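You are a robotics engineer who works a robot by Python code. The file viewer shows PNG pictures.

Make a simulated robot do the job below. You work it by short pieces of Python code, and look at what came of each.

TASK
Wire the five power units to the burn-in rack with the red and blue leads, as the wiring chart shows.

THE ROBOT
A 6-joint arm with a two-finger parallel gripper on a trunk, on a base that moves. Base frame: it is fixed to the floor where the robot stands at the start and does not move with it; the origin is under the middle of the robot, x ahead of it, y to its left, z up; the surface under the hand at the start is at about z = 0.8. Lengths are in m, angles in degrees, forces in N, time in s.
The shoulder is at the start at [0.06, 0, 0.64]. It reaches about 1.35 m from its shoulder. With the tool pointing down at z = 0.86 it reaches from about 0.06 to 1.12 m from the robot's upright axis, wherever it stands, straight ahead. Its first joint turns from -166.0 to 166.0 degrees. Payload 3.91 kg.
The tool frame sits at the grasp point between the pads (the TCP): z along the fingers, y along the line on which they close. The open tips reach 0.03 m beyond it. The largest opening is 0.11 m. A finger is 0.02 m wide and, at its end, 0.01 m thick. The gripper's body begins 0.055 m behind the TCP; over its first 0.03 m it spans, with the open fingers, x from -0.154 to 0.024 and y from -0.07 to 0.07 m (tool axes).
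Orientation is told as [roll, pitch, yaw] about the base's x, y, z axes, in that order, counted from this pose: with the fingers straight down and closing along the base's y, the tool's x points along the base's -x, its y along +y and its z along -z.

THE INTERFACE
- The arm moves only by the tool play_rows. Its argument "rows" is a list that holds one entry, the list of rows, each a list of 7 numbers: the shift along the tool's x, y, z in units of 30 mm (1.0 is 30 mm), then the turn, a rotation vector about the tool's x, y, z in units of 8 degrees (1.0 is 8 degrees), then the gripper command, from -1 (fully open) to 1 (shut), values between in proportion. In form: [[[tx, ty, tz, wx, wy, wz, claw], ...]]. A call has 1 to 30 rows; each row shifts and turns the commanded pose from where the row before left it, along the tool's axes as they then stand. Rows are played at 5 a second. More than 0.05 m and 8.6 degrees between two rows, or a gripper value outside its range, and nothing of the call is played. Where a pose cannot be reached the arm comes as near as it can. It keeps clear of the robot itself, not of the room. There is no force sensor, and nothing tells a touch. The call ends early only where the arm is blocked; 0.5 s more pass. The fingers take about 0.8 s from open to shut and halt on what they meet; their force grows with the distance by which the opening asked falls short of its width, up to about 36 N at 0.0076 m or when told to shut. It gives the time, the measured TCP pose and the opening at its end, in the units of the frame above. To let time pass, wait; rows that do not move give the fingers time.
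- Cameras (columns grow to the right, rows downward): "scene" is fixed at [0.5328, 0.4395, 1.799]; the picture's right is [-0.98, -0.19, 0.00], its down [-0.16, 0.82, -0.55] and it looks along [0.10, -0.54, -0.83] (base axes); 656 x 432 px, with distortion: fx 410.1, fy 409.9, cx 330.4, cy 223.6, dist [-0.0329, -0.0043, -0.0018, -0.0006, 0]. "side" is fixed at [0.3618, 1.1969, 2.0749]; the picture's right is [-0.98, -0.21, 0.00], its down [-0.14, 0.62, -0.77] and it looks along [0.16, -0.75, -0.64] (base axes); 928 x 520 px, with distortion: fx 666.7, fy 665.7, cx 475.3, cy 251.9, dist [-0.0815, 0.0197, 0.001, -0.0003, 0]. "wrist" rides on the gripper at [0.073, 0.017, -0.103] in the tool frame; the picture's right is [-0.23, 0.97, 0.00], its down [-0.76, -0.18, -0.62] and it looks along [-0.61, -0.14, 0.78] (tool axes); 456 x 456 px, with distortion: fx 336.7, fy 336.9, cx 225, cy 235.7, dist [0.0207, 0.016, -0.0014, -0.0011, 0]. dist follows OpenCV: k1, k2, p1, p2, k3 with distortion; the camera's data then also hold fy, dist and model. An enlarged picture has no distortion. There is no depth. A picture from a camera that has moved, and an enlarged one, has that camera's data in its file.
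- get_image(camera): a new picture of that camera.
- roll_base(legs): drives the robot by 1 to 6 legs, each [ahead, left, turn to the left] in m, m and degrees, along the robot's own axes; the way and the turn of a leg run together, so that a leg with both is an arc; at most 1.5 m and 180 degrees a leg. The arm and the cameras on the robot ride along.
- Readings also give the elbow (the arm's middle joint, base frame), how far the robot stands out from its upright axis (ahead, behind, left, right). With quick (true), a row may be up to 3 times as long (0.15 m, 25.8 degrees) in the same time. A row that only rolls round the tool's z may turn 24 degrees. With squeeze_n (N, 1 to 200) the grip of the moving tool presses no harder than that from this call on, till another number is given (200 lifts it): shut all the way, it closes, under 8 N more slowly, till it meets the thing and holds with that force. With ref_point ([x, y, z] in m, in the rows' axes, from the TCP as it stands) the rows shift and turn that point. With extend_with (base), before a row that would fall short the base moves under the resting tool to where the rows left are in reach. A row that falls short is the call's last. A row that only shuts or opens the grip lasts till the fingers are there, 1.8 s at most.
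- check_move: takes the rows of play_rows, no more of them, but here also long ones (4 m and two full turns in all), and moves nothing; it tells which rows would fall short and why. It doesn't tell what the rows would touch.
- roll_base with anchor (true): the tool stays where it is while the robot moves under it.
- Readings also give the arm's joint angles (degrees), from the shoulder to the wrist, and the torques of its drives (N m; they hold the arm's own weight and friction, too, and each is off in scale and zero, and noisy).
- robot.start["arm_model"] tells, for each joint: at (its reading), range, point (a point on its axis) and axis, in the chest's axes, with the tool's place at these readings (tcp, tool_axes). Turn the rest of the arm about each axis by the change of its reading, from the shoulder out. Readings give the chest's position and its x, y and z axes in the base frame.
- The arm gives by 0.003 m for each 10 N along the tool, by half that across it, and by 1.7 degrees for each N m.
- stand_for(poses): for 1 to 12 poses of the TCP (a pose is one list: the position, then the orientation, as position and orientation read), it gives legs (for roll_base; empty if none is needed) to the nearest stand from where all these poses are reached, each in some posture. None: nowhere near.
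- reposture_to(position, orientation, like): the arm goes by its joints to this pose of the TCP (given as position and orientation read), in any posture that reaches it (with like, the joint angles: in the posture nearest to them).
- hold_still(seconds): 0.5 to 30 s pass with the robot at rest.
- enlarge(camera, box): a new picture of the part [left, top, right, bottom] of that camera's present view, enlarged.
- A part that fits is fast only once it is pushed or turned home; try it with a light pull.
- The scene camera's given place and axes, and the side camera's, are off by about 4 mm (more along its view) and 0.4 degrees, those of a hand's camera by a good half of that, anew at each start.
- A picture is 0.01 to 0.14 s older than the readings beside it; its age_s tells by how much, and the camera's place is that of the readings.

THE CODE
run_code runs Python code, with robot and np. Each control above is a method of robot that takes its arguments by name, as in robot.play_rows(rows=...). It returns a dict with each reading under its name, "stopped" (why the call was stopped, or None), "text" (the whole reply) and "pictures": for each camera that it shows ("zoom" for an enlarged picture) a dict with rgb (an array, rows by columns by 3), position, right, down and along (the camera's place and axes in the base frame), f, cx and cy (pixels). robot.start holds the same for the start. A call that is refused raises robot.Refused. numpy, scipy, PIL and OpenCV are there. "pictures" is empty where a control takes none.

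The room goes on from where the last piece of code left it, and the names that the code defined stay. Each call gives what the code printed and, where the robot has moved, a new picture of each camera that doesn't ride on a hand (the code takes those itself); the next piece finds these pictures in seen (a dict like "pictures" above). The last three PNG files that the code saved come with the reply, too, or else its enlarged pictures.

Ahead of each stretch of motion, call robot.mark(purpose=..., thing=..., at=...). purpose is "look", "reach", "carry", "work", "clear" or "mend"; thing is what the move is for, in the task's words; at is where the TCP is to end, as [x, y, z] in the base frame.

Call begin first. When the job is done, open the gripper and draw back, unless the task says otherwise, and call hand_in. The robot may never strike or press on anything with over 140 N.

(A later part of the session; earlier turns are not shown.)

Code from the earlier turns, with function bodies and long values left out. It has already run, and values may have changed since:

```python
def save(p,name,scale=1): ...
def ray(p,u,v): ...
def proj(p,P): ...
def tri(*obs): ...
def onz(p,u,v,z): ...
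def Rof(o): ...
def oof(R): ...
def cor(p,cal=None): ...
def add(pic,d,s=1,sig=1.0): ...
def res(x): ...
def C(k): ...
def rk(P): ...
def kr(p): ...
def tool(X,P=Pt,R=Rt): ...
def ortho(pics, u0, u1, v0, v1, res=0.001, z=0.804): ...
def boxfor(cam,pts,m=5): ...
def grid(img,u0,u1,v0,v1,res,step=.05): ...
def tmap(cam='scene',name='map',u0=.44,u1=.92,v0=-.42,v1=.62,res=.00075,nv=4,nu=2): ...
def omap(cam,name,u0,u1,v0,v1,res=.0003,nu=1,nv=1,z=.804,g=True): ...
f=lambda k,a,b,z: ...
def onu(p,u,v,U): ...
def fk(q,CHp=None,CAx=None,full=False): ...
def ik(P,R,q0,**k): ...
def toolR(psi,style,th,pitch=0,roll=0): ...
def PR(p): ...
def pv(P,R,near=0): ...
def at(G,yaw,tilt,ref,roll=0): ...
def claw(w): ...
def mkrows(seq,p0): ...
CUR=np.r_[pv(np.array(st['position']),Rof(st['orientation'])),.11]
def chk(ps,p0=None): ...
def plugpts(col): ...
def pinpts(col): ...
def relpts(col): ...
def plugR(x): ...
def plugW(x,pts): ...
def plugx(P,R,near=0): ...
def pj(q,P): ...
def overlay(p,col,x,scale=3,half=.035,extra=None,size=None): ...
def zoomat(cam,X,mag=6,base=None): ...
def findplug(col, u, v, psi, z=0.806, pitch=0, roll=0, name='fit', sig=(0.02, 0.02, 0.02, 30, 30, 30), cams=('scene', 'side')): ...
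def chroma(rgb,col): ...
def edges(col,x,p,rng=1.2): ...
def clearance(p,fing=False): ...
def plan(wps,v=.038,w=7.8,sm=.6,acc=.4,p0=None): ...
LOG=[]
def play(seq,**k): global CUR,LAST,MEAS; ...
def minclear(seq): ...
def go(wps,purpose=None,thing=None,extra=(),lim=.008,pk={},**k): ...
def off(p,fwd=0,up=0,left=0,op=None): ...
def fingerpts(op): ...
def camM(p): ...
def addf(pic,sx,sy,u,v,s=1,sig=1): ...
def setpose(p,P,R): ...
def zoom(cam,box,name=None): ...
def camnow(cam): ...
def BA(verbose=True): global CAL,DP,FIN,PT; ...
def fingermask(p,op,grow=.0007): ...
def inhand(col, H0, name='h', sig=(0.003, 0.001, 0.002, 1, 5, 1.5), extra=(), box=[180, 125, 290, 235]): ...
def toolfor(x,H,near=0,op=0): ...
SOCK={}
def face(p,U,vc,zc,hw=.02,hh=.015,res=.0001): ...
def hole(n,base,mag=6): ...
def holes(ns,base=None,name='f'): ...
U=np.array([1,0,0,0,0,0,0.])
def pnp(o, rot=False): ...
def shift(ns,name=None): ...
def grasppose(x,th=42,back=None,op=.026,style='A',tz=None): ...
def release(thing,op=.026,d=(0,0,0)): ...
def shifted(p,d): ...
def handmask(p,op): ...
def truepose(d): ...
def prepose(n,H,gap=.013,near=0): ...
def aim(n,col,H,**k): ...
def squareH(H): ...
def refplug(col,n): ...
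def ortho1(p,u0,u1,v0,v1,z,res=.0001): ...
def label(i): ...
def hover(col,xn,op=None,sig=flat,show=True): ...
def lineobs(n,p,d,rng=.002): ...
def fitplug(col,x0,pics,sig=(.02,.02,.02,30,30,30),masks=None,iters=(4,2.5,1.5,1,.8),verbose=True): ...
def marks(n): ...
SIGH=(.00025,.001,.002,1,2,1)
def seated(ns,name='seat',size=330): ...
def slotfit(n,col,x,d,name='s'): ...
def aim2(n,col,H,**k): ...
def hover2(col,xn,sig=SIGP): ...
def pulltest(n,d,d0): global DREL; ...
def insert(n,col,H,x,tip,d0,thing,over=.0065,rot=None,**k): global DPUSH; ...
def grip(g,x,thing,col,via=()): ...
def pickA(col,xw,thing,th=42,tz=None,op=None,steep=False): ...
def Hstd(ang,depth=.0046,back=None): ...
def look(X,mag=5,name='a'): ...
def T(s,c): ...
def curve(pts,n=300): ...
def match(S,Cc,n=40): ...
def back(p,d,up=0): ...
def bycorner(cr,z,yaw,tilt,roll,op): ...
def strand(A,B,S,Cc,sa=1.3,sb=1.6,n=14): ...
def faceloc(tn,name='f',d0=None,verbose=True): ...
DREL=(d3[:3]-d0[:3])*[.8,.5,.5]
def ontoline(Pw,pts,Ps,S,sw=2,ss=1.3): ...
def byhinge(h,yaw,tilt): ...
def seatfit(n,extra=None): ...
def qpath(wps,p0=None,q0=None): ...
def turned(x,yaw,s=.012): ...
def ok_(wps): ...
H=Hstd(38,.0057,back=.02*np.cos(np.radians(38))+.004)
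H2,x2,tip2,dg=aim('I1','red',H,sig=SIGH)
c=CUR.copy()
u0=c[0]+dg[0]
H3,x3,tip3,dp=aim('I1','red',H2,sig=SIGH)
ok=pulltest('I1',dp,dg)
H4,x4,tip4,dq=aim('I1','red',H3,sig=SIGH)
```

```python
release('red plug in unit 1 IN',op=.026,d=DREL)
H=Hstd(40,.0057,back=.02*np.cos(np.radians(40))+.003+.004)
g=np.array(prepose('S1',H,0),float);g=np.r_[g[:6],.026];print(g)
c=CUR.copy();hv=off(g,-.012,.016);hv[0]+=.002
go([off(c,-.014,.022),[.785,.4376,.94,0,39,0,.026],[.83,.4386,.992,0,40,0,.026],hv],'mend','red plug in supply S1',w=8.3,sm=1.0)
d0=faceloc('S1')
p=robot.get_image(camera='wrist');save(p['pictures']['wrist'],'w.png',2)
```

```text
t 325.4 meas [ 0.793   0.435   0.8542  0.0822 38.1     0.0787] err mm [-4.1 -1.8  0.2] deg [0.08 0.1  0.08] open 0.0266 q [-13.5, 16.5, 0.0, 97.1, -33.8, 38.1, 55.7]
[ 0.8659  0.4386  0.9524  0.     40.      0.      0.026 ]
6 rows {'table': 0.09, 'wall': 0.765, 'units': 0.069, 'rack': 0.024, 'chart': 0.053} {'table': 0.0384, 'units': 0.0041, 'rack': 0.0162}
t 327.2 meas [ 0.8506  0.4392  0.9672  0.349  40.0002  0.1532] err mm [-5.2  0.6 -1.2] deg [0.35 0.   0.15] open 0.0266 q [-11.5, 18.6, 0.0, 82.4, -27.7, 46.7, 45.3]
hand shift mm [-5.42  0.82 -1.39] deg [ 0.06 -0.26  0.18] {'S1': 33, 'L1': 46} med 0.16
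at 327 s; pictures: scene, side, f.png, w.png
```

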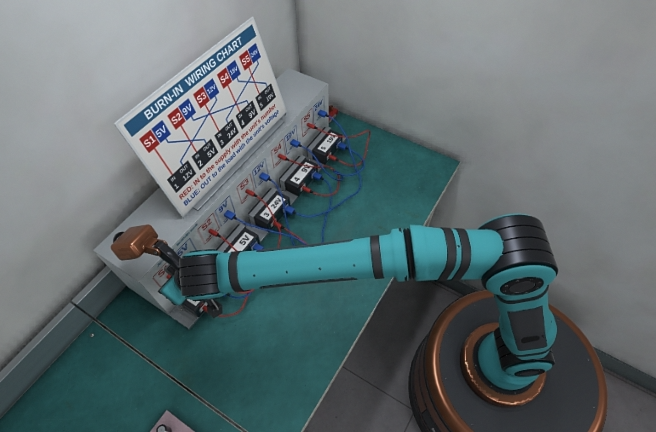

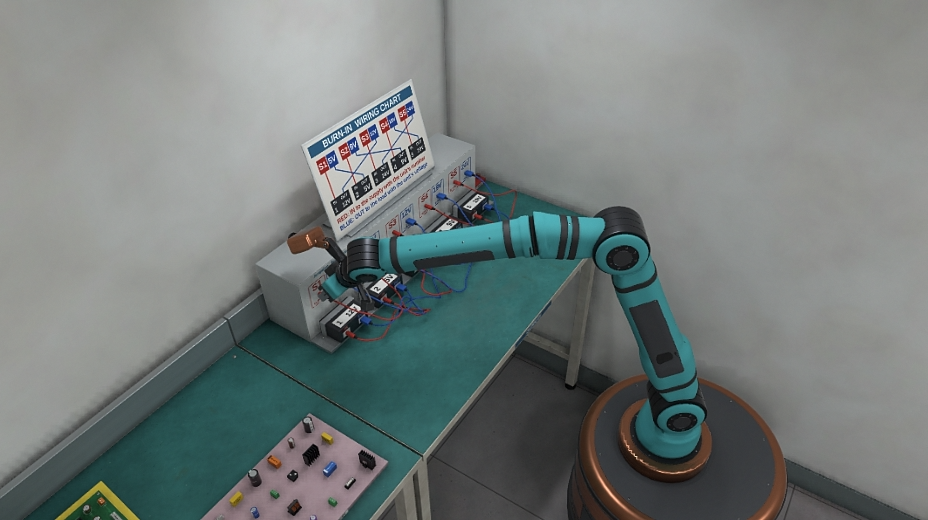

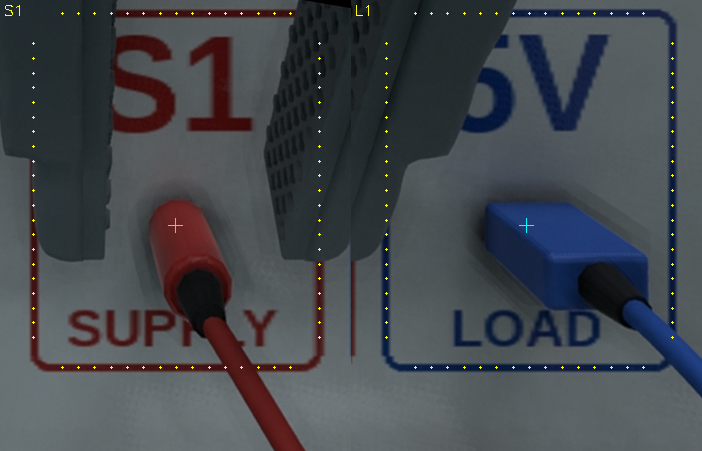

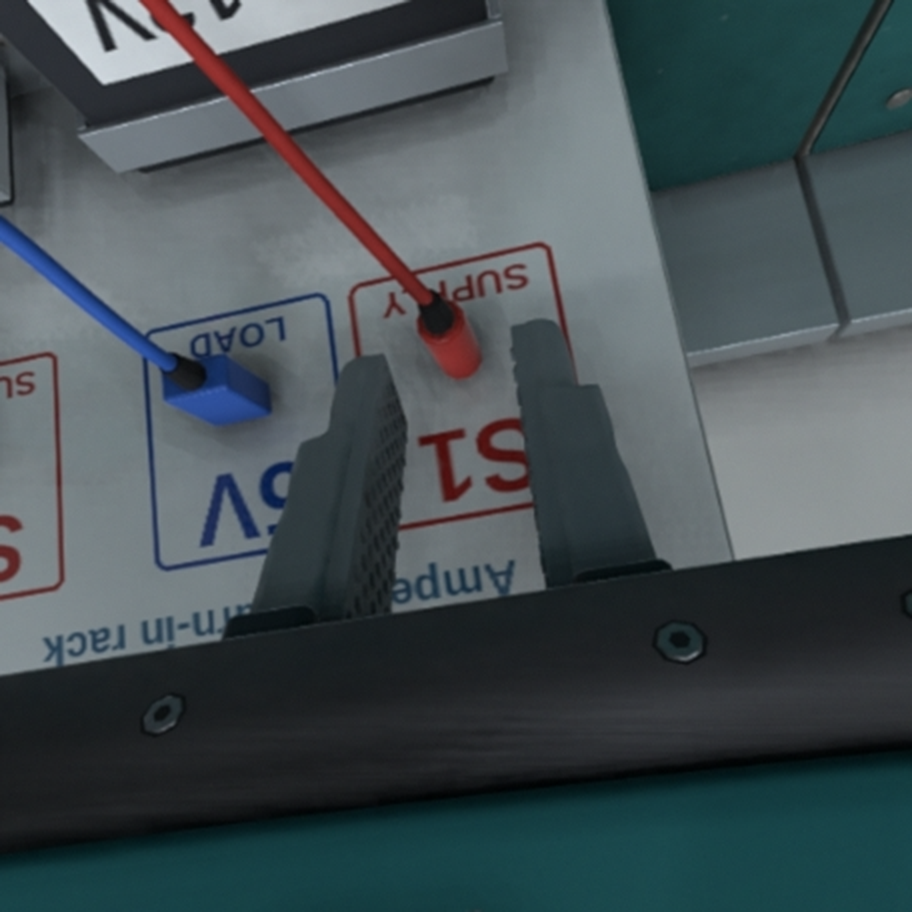

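```python
gg=g.copy();gg[:3]+=[.0055,-.0005,.001]
seq=plan([gg],v=.012);print(minclear(seq))
robot.mark(purpose='mend',thing='red plug in supply S1',at=[float(a) for a in kr(gg[:3])])
play(np.vstack([seq,np.r_[gg[:6],0]]))
dg=faceloc('S1');P,R=truepose(dg);xs=np.r_[SOCK['S1'],0,0,0]
H=((kr(xs[:3])-P)@R,R.T@plugR(xs));H[0][1]=0
H2,x2,tip2,dg=aim('S1','red',H,sig=SIGH)
print('true hand',CUR[:3]+dg[:3],'d',dg,'gap',(SOCK['S1'][0]-x2[0])*1e3, 'torques',LOG[-1][4])
```

```text
({'table': 0.171, 'wall': 0.766, 'units': 0.114, 'rack': 0.033, 'chart': 0.053}, {'table': 0.124, 'units': 0.067, 'rack': 0.0007})
t 328.8 meas [ 0.8687  0.4388  0.9541  0.3488 39.9002  0.1534] err mm [-2.6  0.7  0.7] deg [ 0.35 -0.1   0.15] open 0.0103 q [-10.8, 20.1, 0.0, 81.7, -27.7, 45.8, 45.1]
hand shift mm [-4.45  0.51 -0.65] deg [ 0.09 -0.32  0.39] {'S1': 35, 'L1': 51} med 0.42
hand shift mm [-4.5   0.48 -0.65] deg [ 0.1  -0.35  0.43] {'S1': 35, 'L1': 51} med 0.43
red [ 0.9042  0.4377  0.929  -0.8346  1.1741 -0.0931] n [35] med 0.25
in tool [-0.0095 -0.0004  0.0398] axis [-0.779  -0.0146  0.6269] tilt 38.8
plug [ 0.8997  0.4384  0.9286 -0.4059  1.5237  0.0146] tip-socket mm [ 8.94 -0.21  0.13]
true hand [0.8669 0.4386 0.9528] d [-0.0045  0.0005 -0.0006  0.1039 -0.3507  0.4312] gap 0.05506873910343657 torques [0.98, -43.58, -1.37, -24.82, -0.84, -0.79, 0.15]
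at 329 s; pictures: scene, side, f.png, h.png
```

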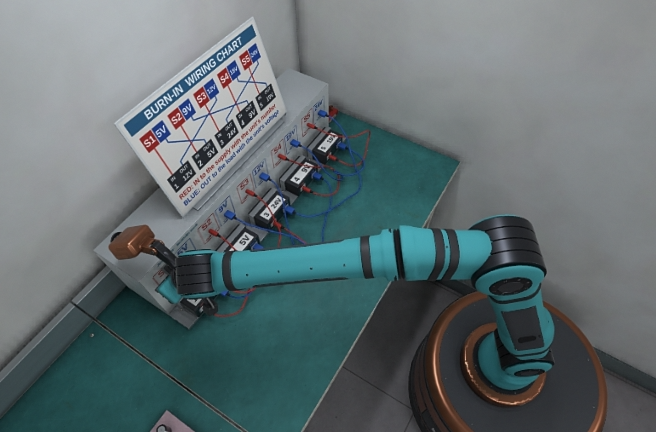

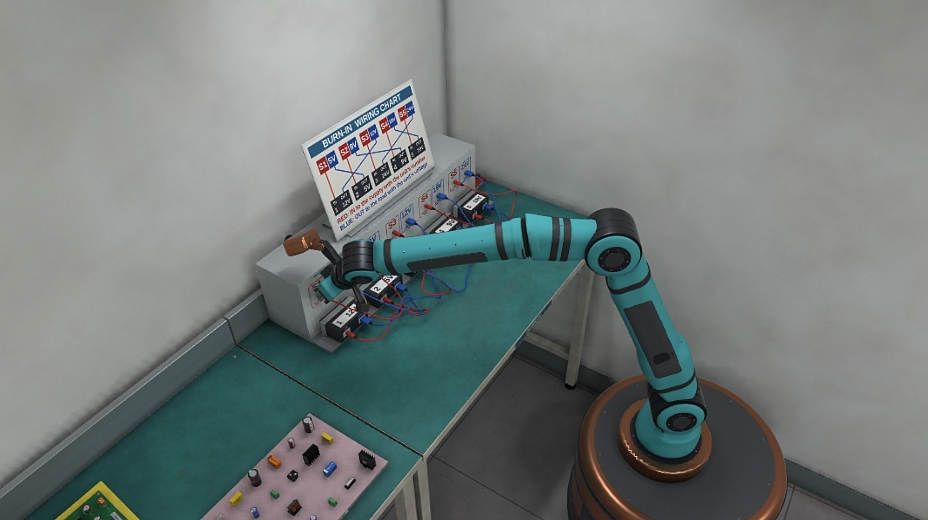

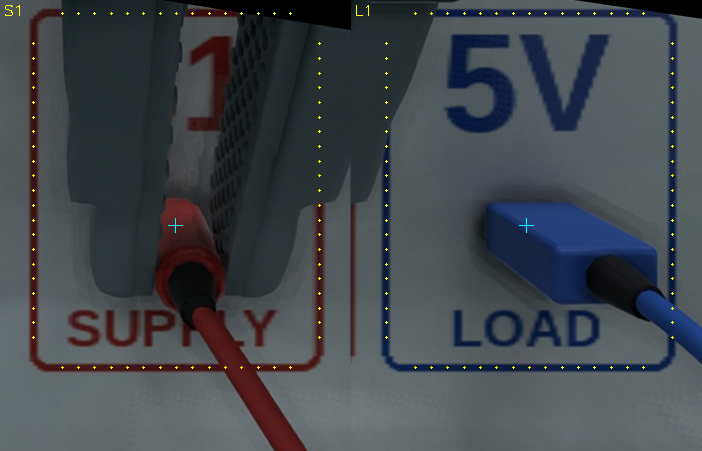

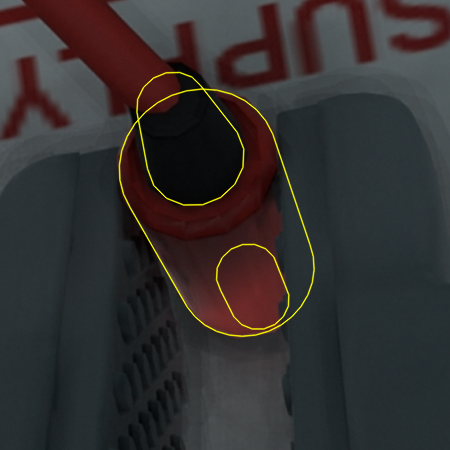

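```python
c=CUR.copy();u0=c[0]+dg[0];m0=MEAS.copy()
robot.mark(purpose='mend',thing='red plug in supply S1',at=[float(a) for a in kr(c[:3])])
play([c+U*a for a in (.0026,.0049,.0065)]);print('torques',LOG[-1][4])
H3,x3,tip3,dp=aim('S1','red',H2,name=None,sig=SIGH)
print('moved',(CUR[0]+dp[0]-u0)*1e3,'gap',(SOCK['S1'][0]-x3[0])*1e3)
play([c+U*.002,c-U*.0016]);print('torques',LOG[-1][4])
H4,x4,tip4,dq=aim('S1','red',H3,sig=SIGH);print('moved',(CUR[0]+dq[0]-u0)*1e3,'gap',(SOCK['S1'][0]-x4[0])*1e3,'meas moved',(MEAS-m0)[:3]*1e3)
```

```text
t 329.6 meas [ 0.8691  0.4381  0.9537 -0.0062 39.3002 -0.1548] err mm [-8.8  0.   0.3] deg [-0.01 -0.7  -0.15] open 0.0103 q [-10.7, 20.4, 0.0, 81.0, -26.8, 46.7, 44.2]
torques [7.1, -41.64, -1.87, -29.37, -2.2, -3.48, 0.13]
hand shift mm [-10.68   0.49  -0.02] deg [-0.    0.51  0.44] {'S1': 35, 'L1': 48} med 0.25
red [ 0.9108  0.4377  0.929  -0.9248  1.2429 -0.0931] n [36] med 0.23
in tool [-0.0095 -0.0004  0.0398] axis [-0.7797 -0.0161  0.6259] tilt 38.8
plug [ 0.9001  0.4384  0.9287 -0.4887  0.7294 -0.103 ] tip-socket mm [ 9.28 -0.27  0.13]
moved 0.317059454063906 gap -0.27696003544253056
t 330.3 meas [ 0.8676  0.4375  0.9533  0.3149 40.4004  0.2285] err mm [-2.1 -0.6 -0.1] deg [0.31 0.4  0.23] open 0.0103 q [-10.8, 19.9, 0.0, 81.9, -27.8, 45.3, 45.2]
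torques [1.3, -42.3, -1.58, -21.88, -0.4, 0.43, 0.13]
hand shift mm [-2.54  0.42 -0.78] deg [ 0.2  -0.51  0.48] {'S1': 36, 'L1': 52} med 0.36
red [ 0.9027  0.4377  0.929  -0.921   1.225  -0.0931] n [36] med 0.29
in tool [-0.0095 -0.0004  0.0398] axis [-0.7795 -0.0161  0.6262] tilt 38.8
plug [ 0.9001  0.4384  0.9286 -0.4482  1.7319  0.1138] tip-socket mm [ 9.31 -0.28  0.12]
moved 0.3609809139739628 gap -0.3171366788635721 meas moved [-1.1222 -1.277  -0.8   ]
at 330 s; pictures: scene, side, f.png, h.png
```

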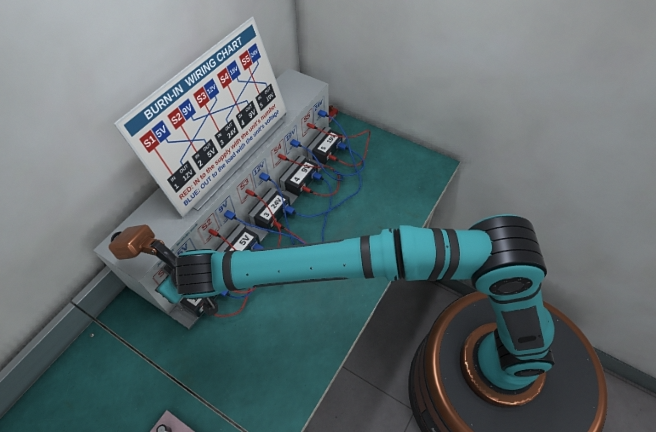

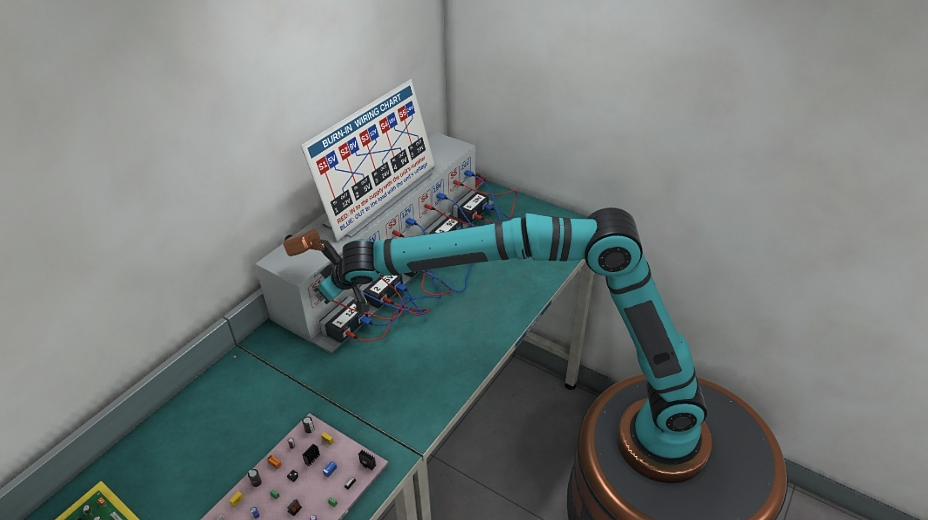

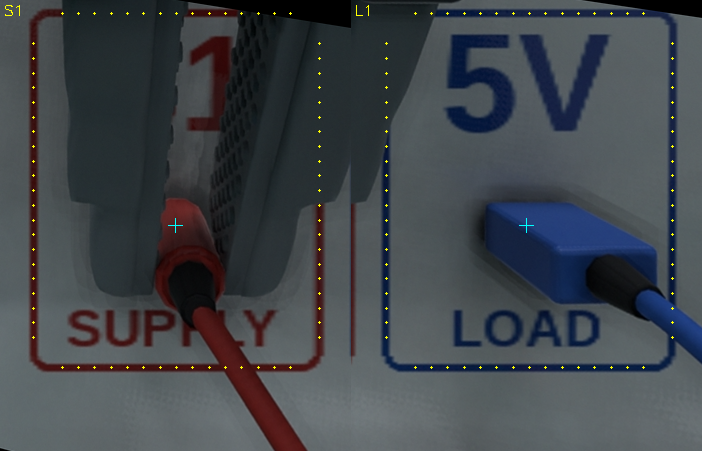

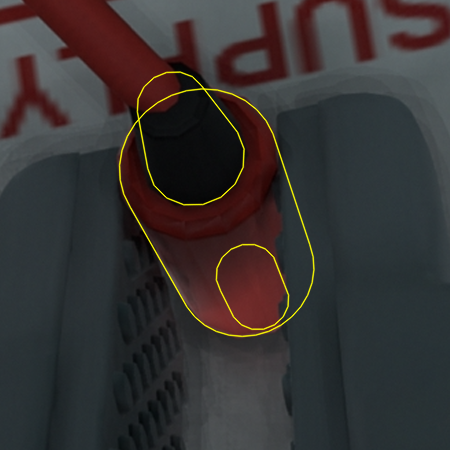

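```python
release('red plug in supply S1',op=.026,d=np.array([.0014,0,0]))
c=CUR.copy()
go([off(c,-.016,.028),[.80,.425,1.03,0,37,0,.045],[.57,.2,1.08,0,28,0,.11]],'clear','red plug in supply S1',w=8.3,sm=1.2)
seated(['I1','O1','I2','O2','I3','O3','I4','O4','I5','O5'],name='seatA',size=200)
seated(['S1','L1','S2','L2','S3','L3','S4','L4','S5','L5'],name='seatB',size=200)
for n in ['I1','O1','I2','O2','I3','O3','I4','O4','I5','O5','S1','L1','S2','L2','S3','L3','S4','L4','S5','L5']: seatfit(n)
```

```text
t 331.0 meas [ 0.8679  0.4378  0.9528  0.5562 40.     -0.0766] err mm [-3.2 -0.3 -0.6] deg [ 0.56  0.   -0.08] open 0.0264 q [-10.8, 20.0, 0.0, 81.9, -27.7, 45.7, 44.8]
13 rows {'table': 0.183, 'wall': 0.528, 'units': 0.126, 'rack': 0.045, 'chart': 0.048} {'table': 0.1354, 'units': 0.0784, 'rack': 0.0103}
t 334.2 meas [ 0.5678  0.1961  1.0793  0.2205 28.4     0.    ] err mm [-2.2 -3.9 -0.7] deg [0.22 0.4  0.  ] open 0.1076 q [-2.2, -14.2, 0.0, 105.4, -11.5, 62.7, 25.3]
I1 off mm [ 0.72 -0.23 -0.54] deg [-0.1 -0.7 -0. ]
O1 off mm [-0.32  0.51  0.45] deg [-0.8 -1.1 -1.4]
I2 off mm [ 0.61 -0.39 -0.37] deg [ 0.1 -0.8 -0. ]
O2 off mm [-0.19  0.45  0.34] deg [-0.8 -2.9 -0.7]
I3 off mm [ 0.29 -0.85 -0.68] deg [-1.5 -2.1 -0. ]
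O3 off mm [0.04 0.04 0.41] deg [ 0.1 -0.5 -0.4]
I4 off mm [-0.18 -0.08  0.12] deg [-1.2 -1.3 -0. ]
O4 off mm [-0.03 -0.15  0.02] deg [-0.6 -1.3 -0.5]
I5 off mm [-0.11 -0.46 -0.11] deg [-4.  -5.4 -0. ]
O5 off mm [-0.27 -0.34 -0.43] deg [-2.9 -3.  -5.9]
S1 off mm [ 0.72 -0.3  -0.74] deg [-1.1 -1.1 -0. ]
L1 off mm [ 0.4  -0.09 -0.88] deg [-0.8 -3.9 -2.3]
S2 off mm [ 0.68 -0.39 -0.45] deg [-1.8 -2.6 -0. ]
L2 off mm [0.48 0.4  0.19] deg [0.5 0.8 4.8]
S3 off mm [ 0.28 -0.58 -0.77] deg [-2.6 -1.5  0. ]
L3 off mm [ 0.62 -0.33 -0.13] deg [0.5 1.  5.1]
S4 off mm [ 0.61 -0.79 -0.68] deg [-2.9 -3.8  0. ]
L4 off mm [ 0.86 -0.98 -0.72] deg [1.1 0.5 7.1]
S5 off mm [-0.36 -0.24  0.46] deg [-4.3 -4.2 -0. ]
L5 off mm [ 0.41 -0.53 -0.11] deg [0.1 0.6 4.9]
at 334 s; pictures: scene, side, seatA.png, seatB.png
```

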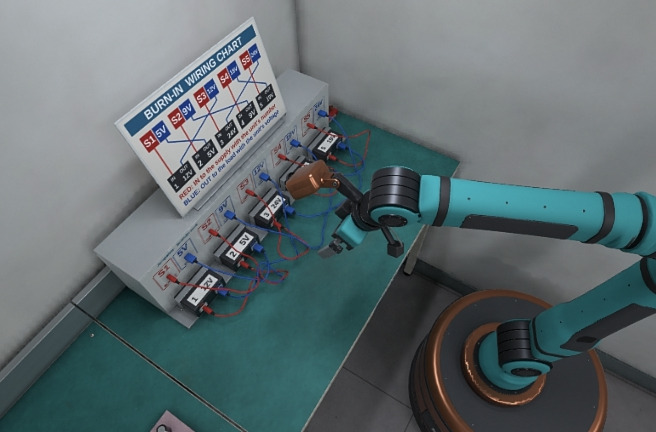

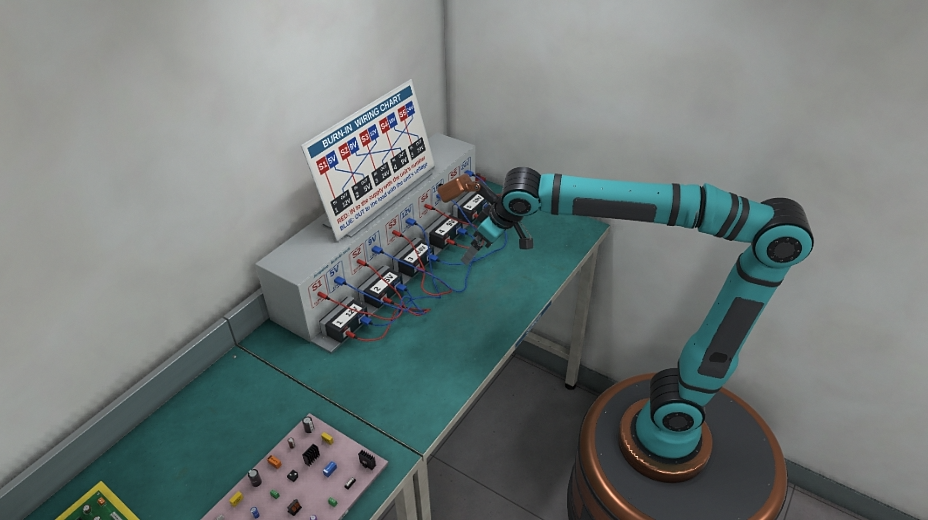

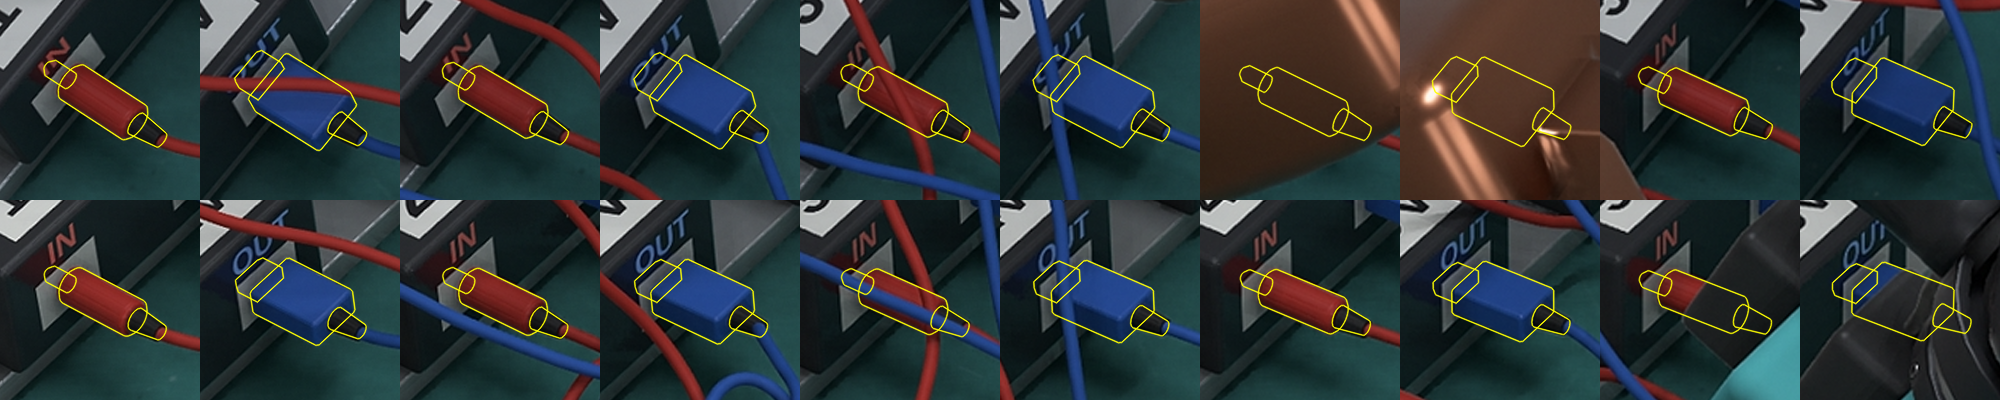

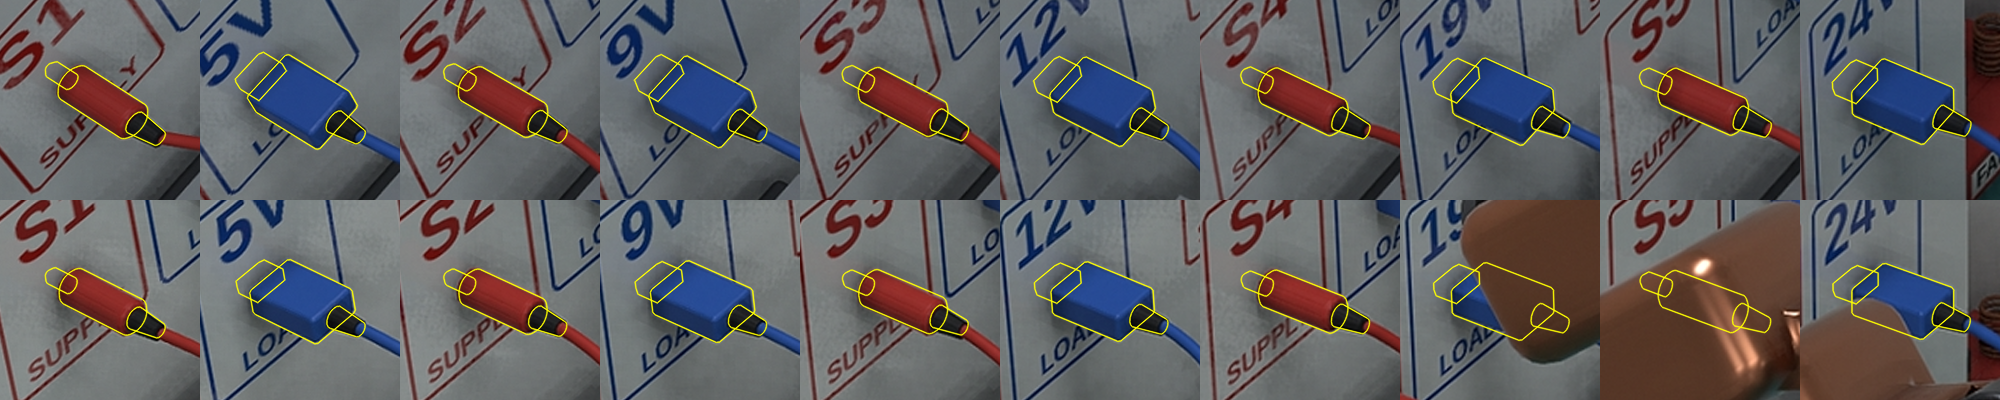

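```python
save(zoom('scene',[160,205,310,335]),'a.png',1.6)
save(zoom('side',[300,230,480,360]),'b.png',1.3)
p=robot.get_image(camera='wrist');save(p['pictures']['wrist'],'w.png',2.5)
```

```text
at 334 s; pictures: a.png, b.png, w.png
```

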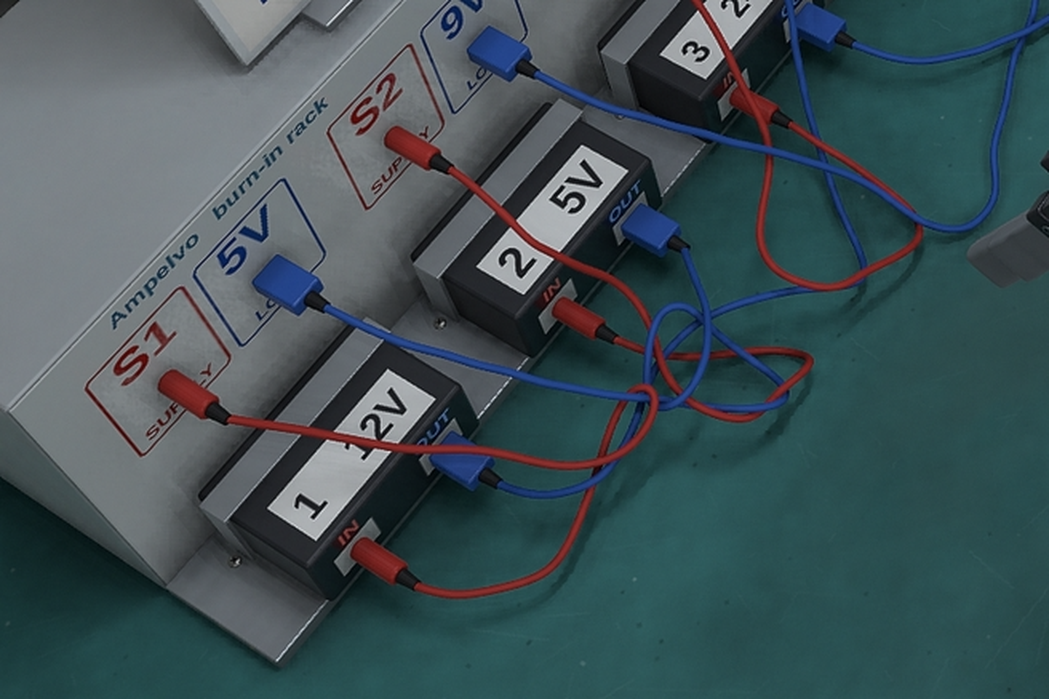

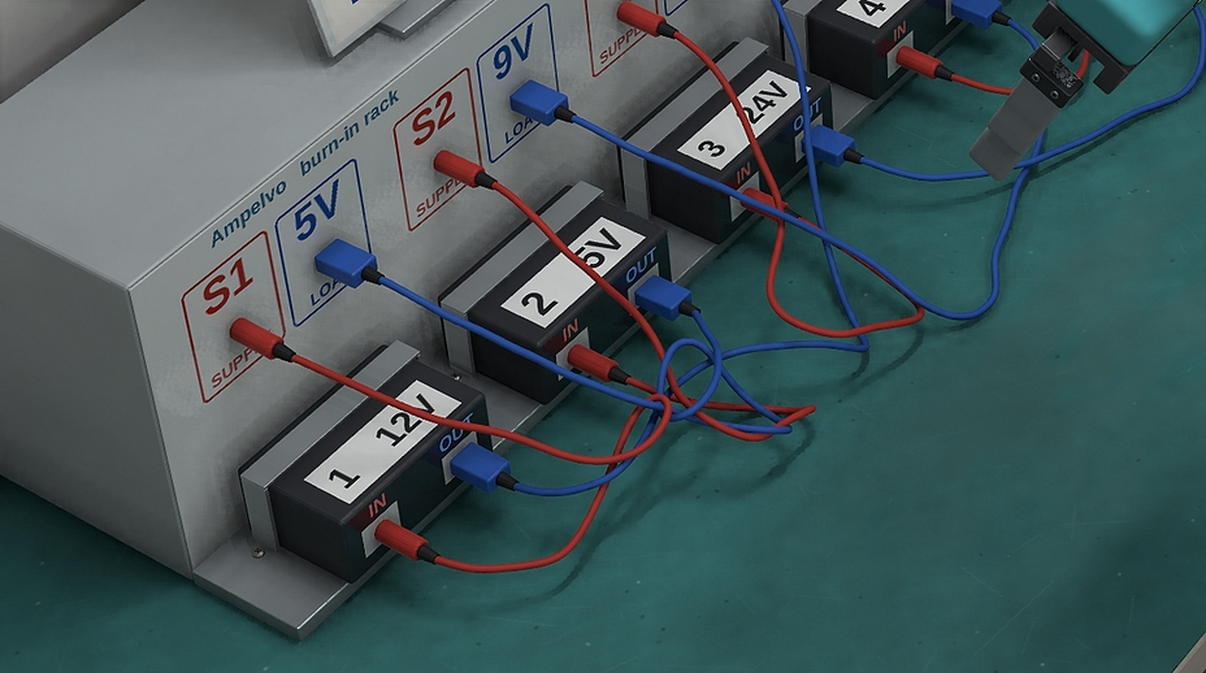

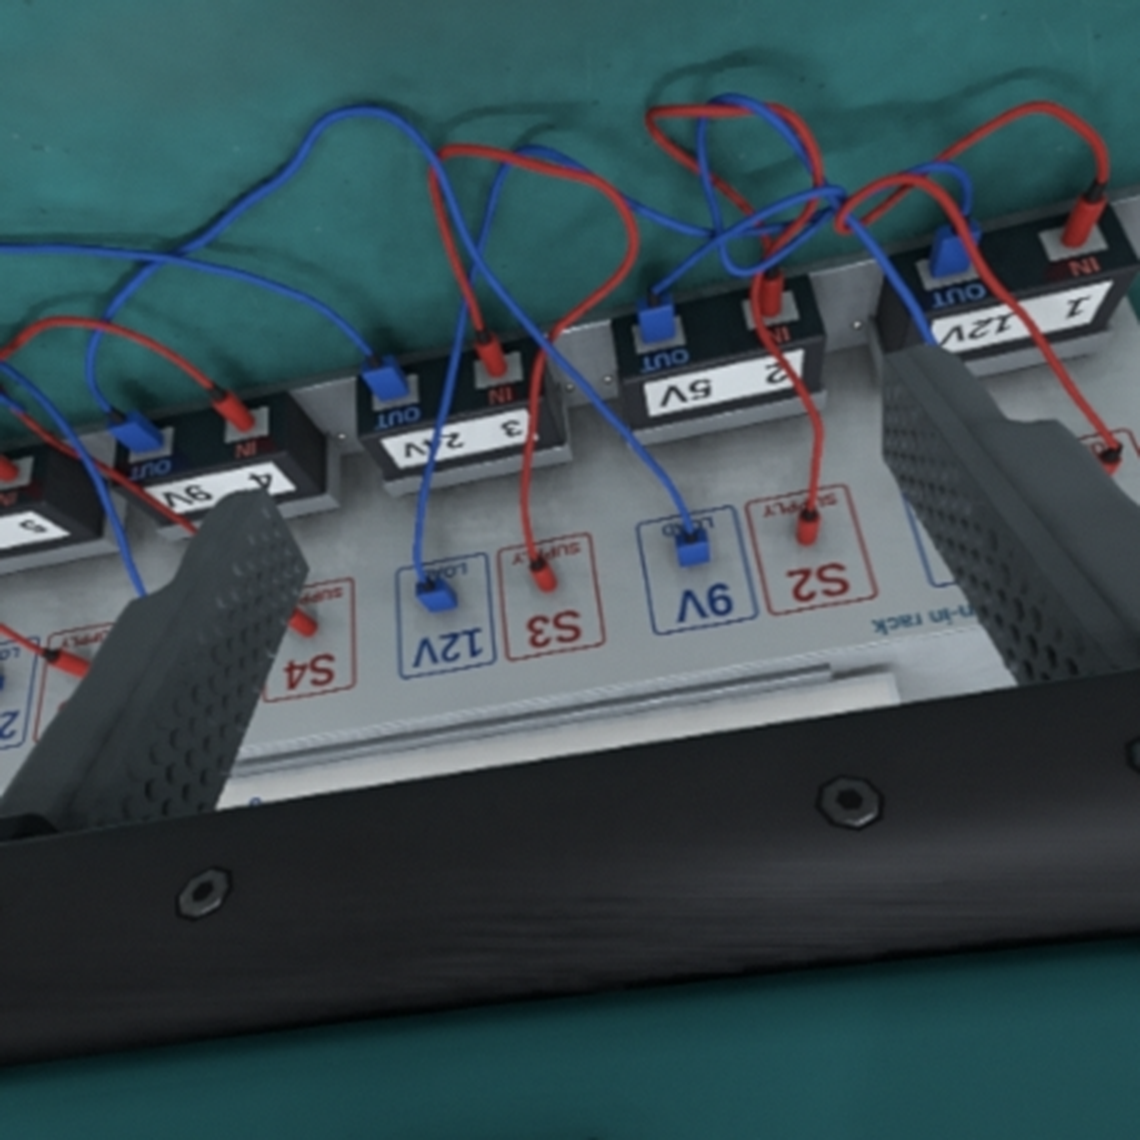

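```python
save(zoom('scene',[238,240,284,280]),'a.png',1.8)
save(zoom('side',[382,272,430,306]),'b.png',1.3)
save(zoom('wrist',[255,25,395,135]),'w.png',2.4)
```

```text
at 334 s; pictures: a.png, b.png, w.png
```

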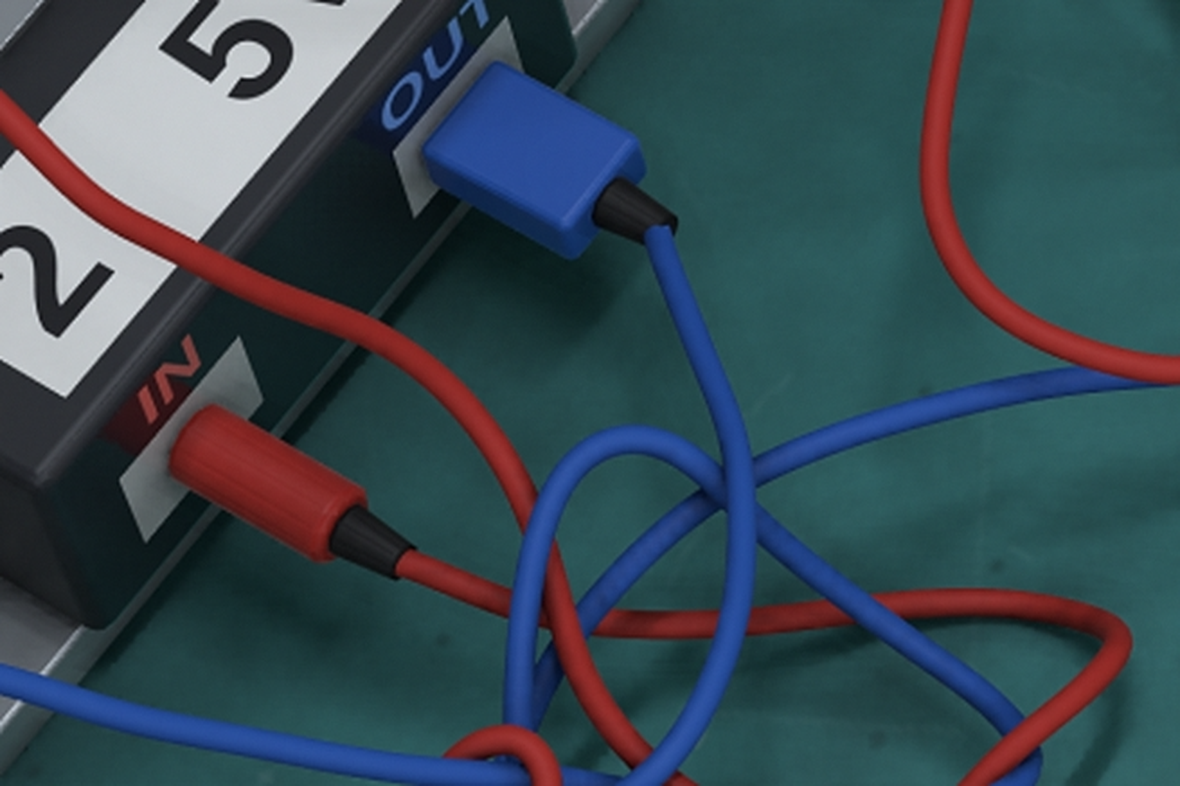

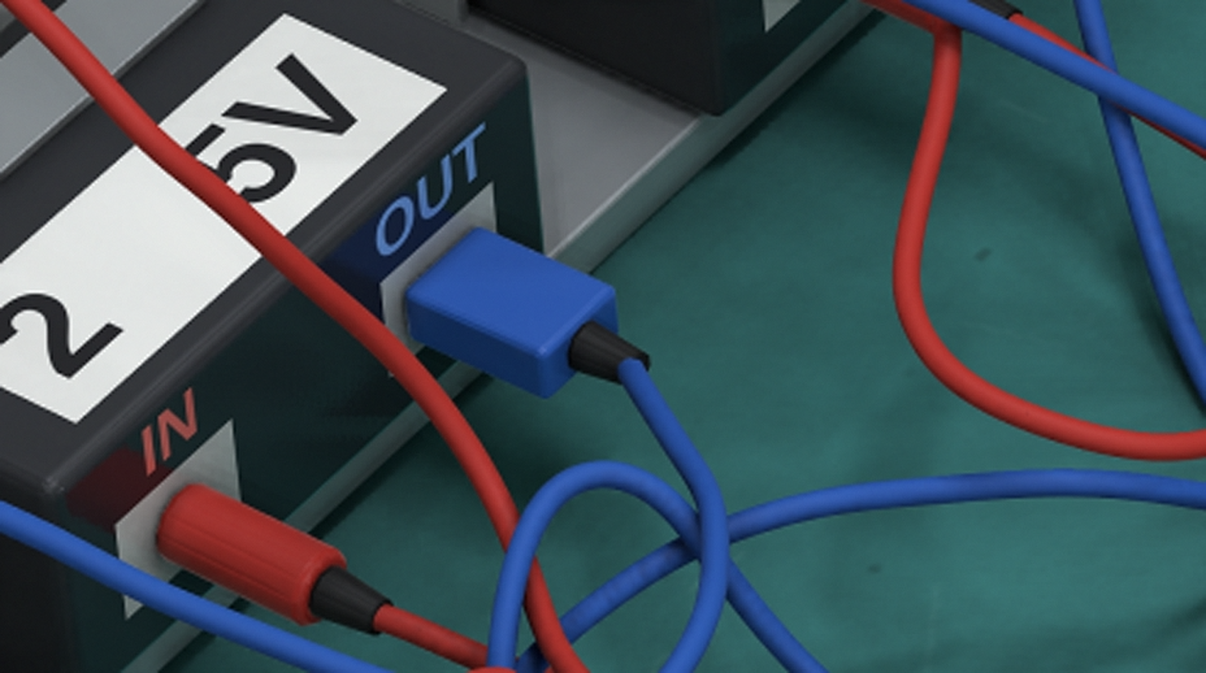

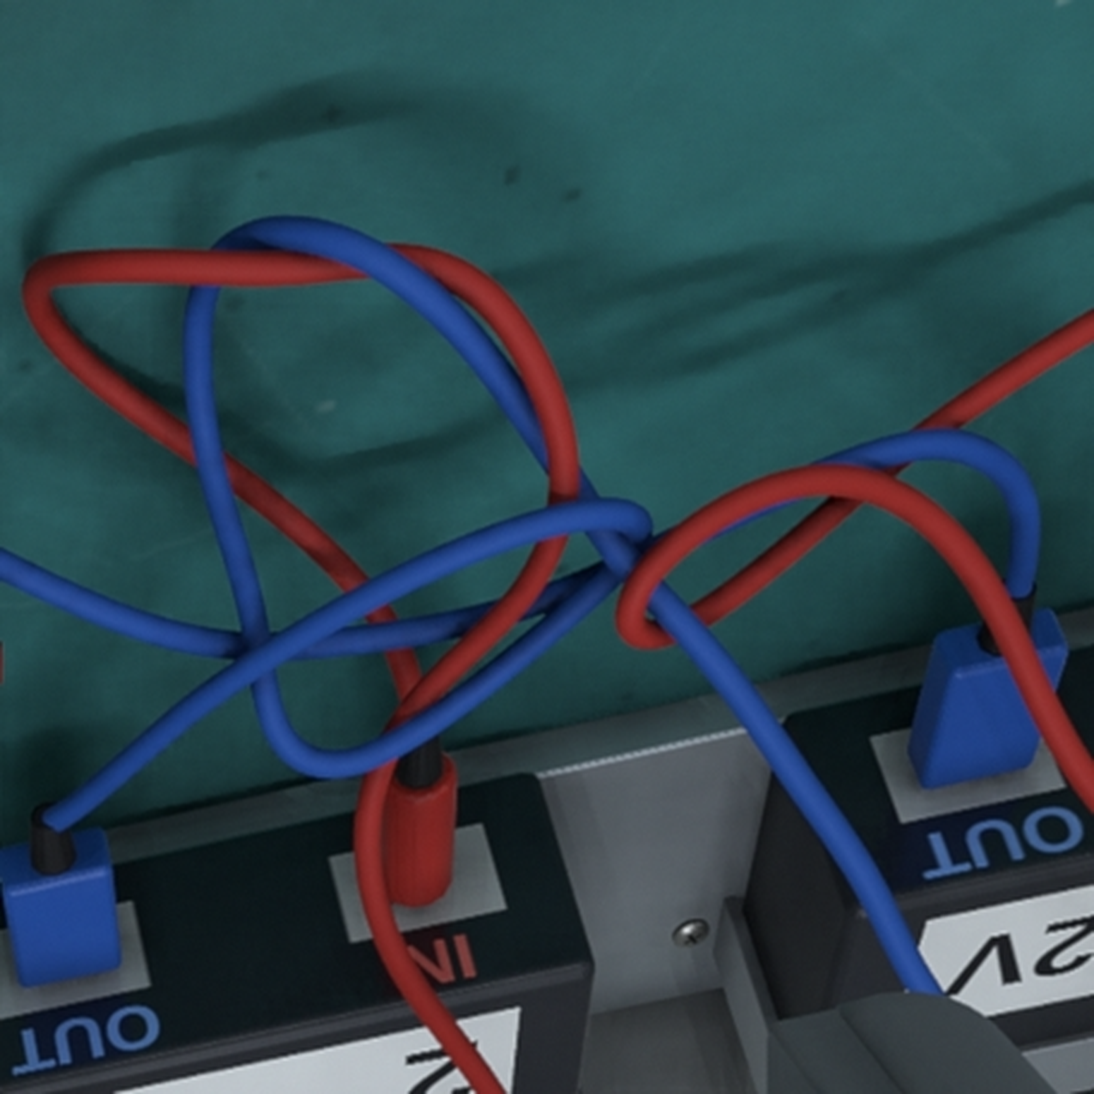

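```python
save(zoom('scene',[236,262,276,296]),'a.png',1.8)
save(zoom('side',[383,293,423,323]),'b.png',1.3)
save(zoom('wrist',[310,58,360,108]),'w.png',2)
```

```text
at 334 s; pictures: a.png, b.png, w.png
```

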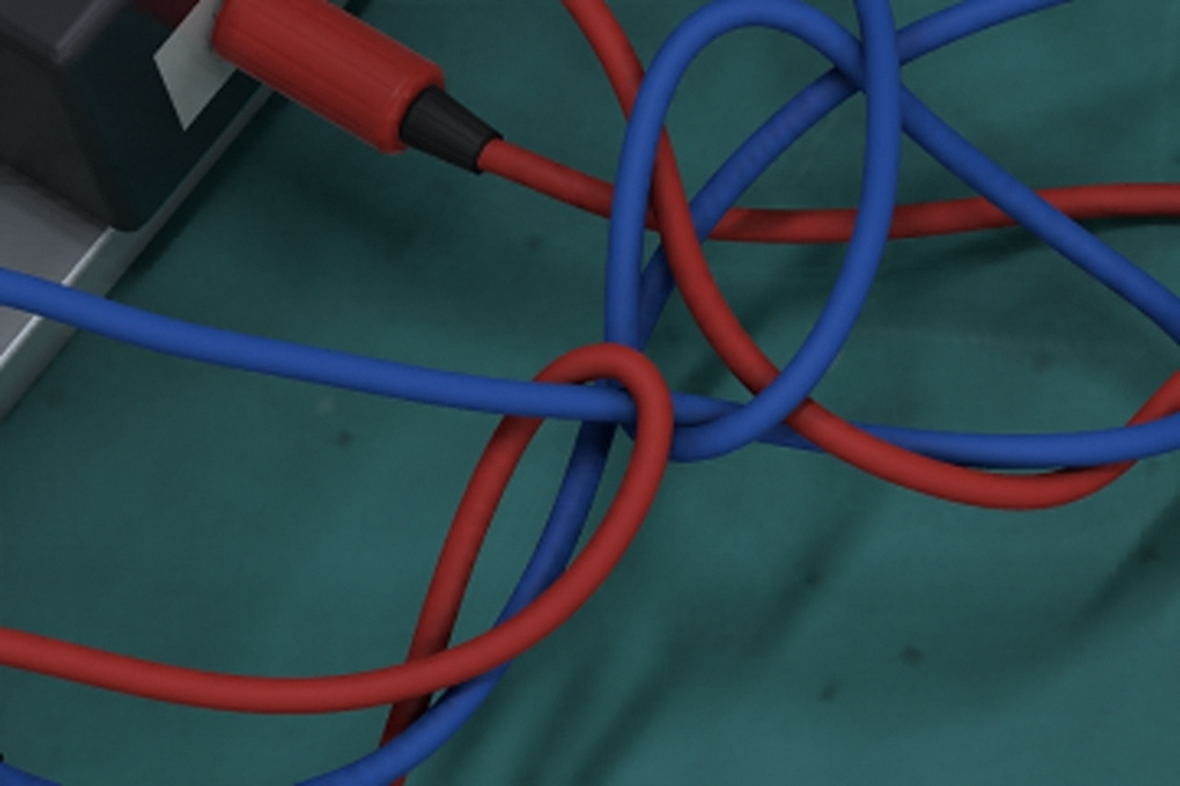

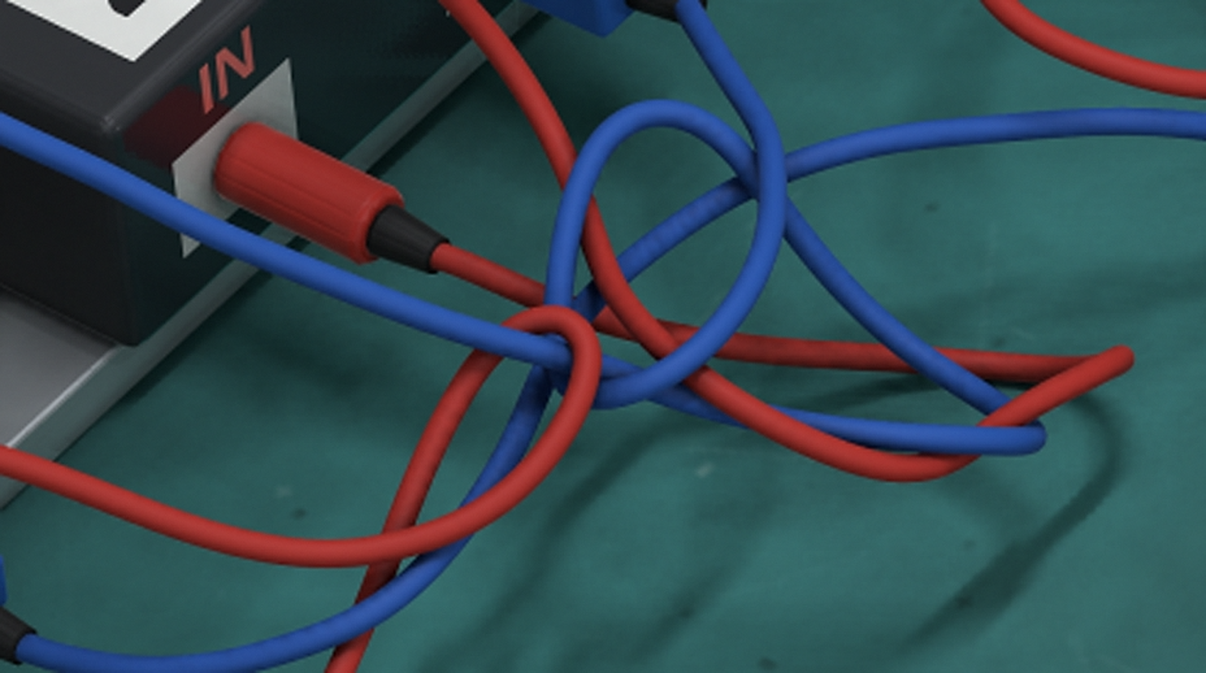

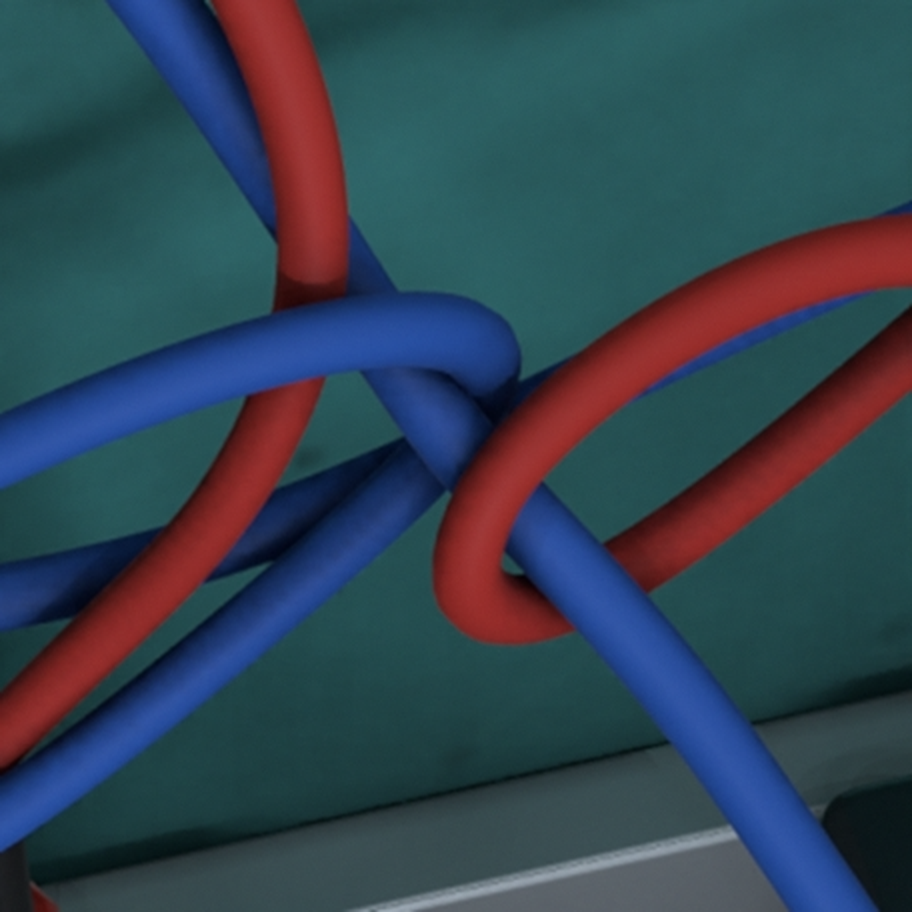

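Request:
hand_in()

```text
Handed in.
```

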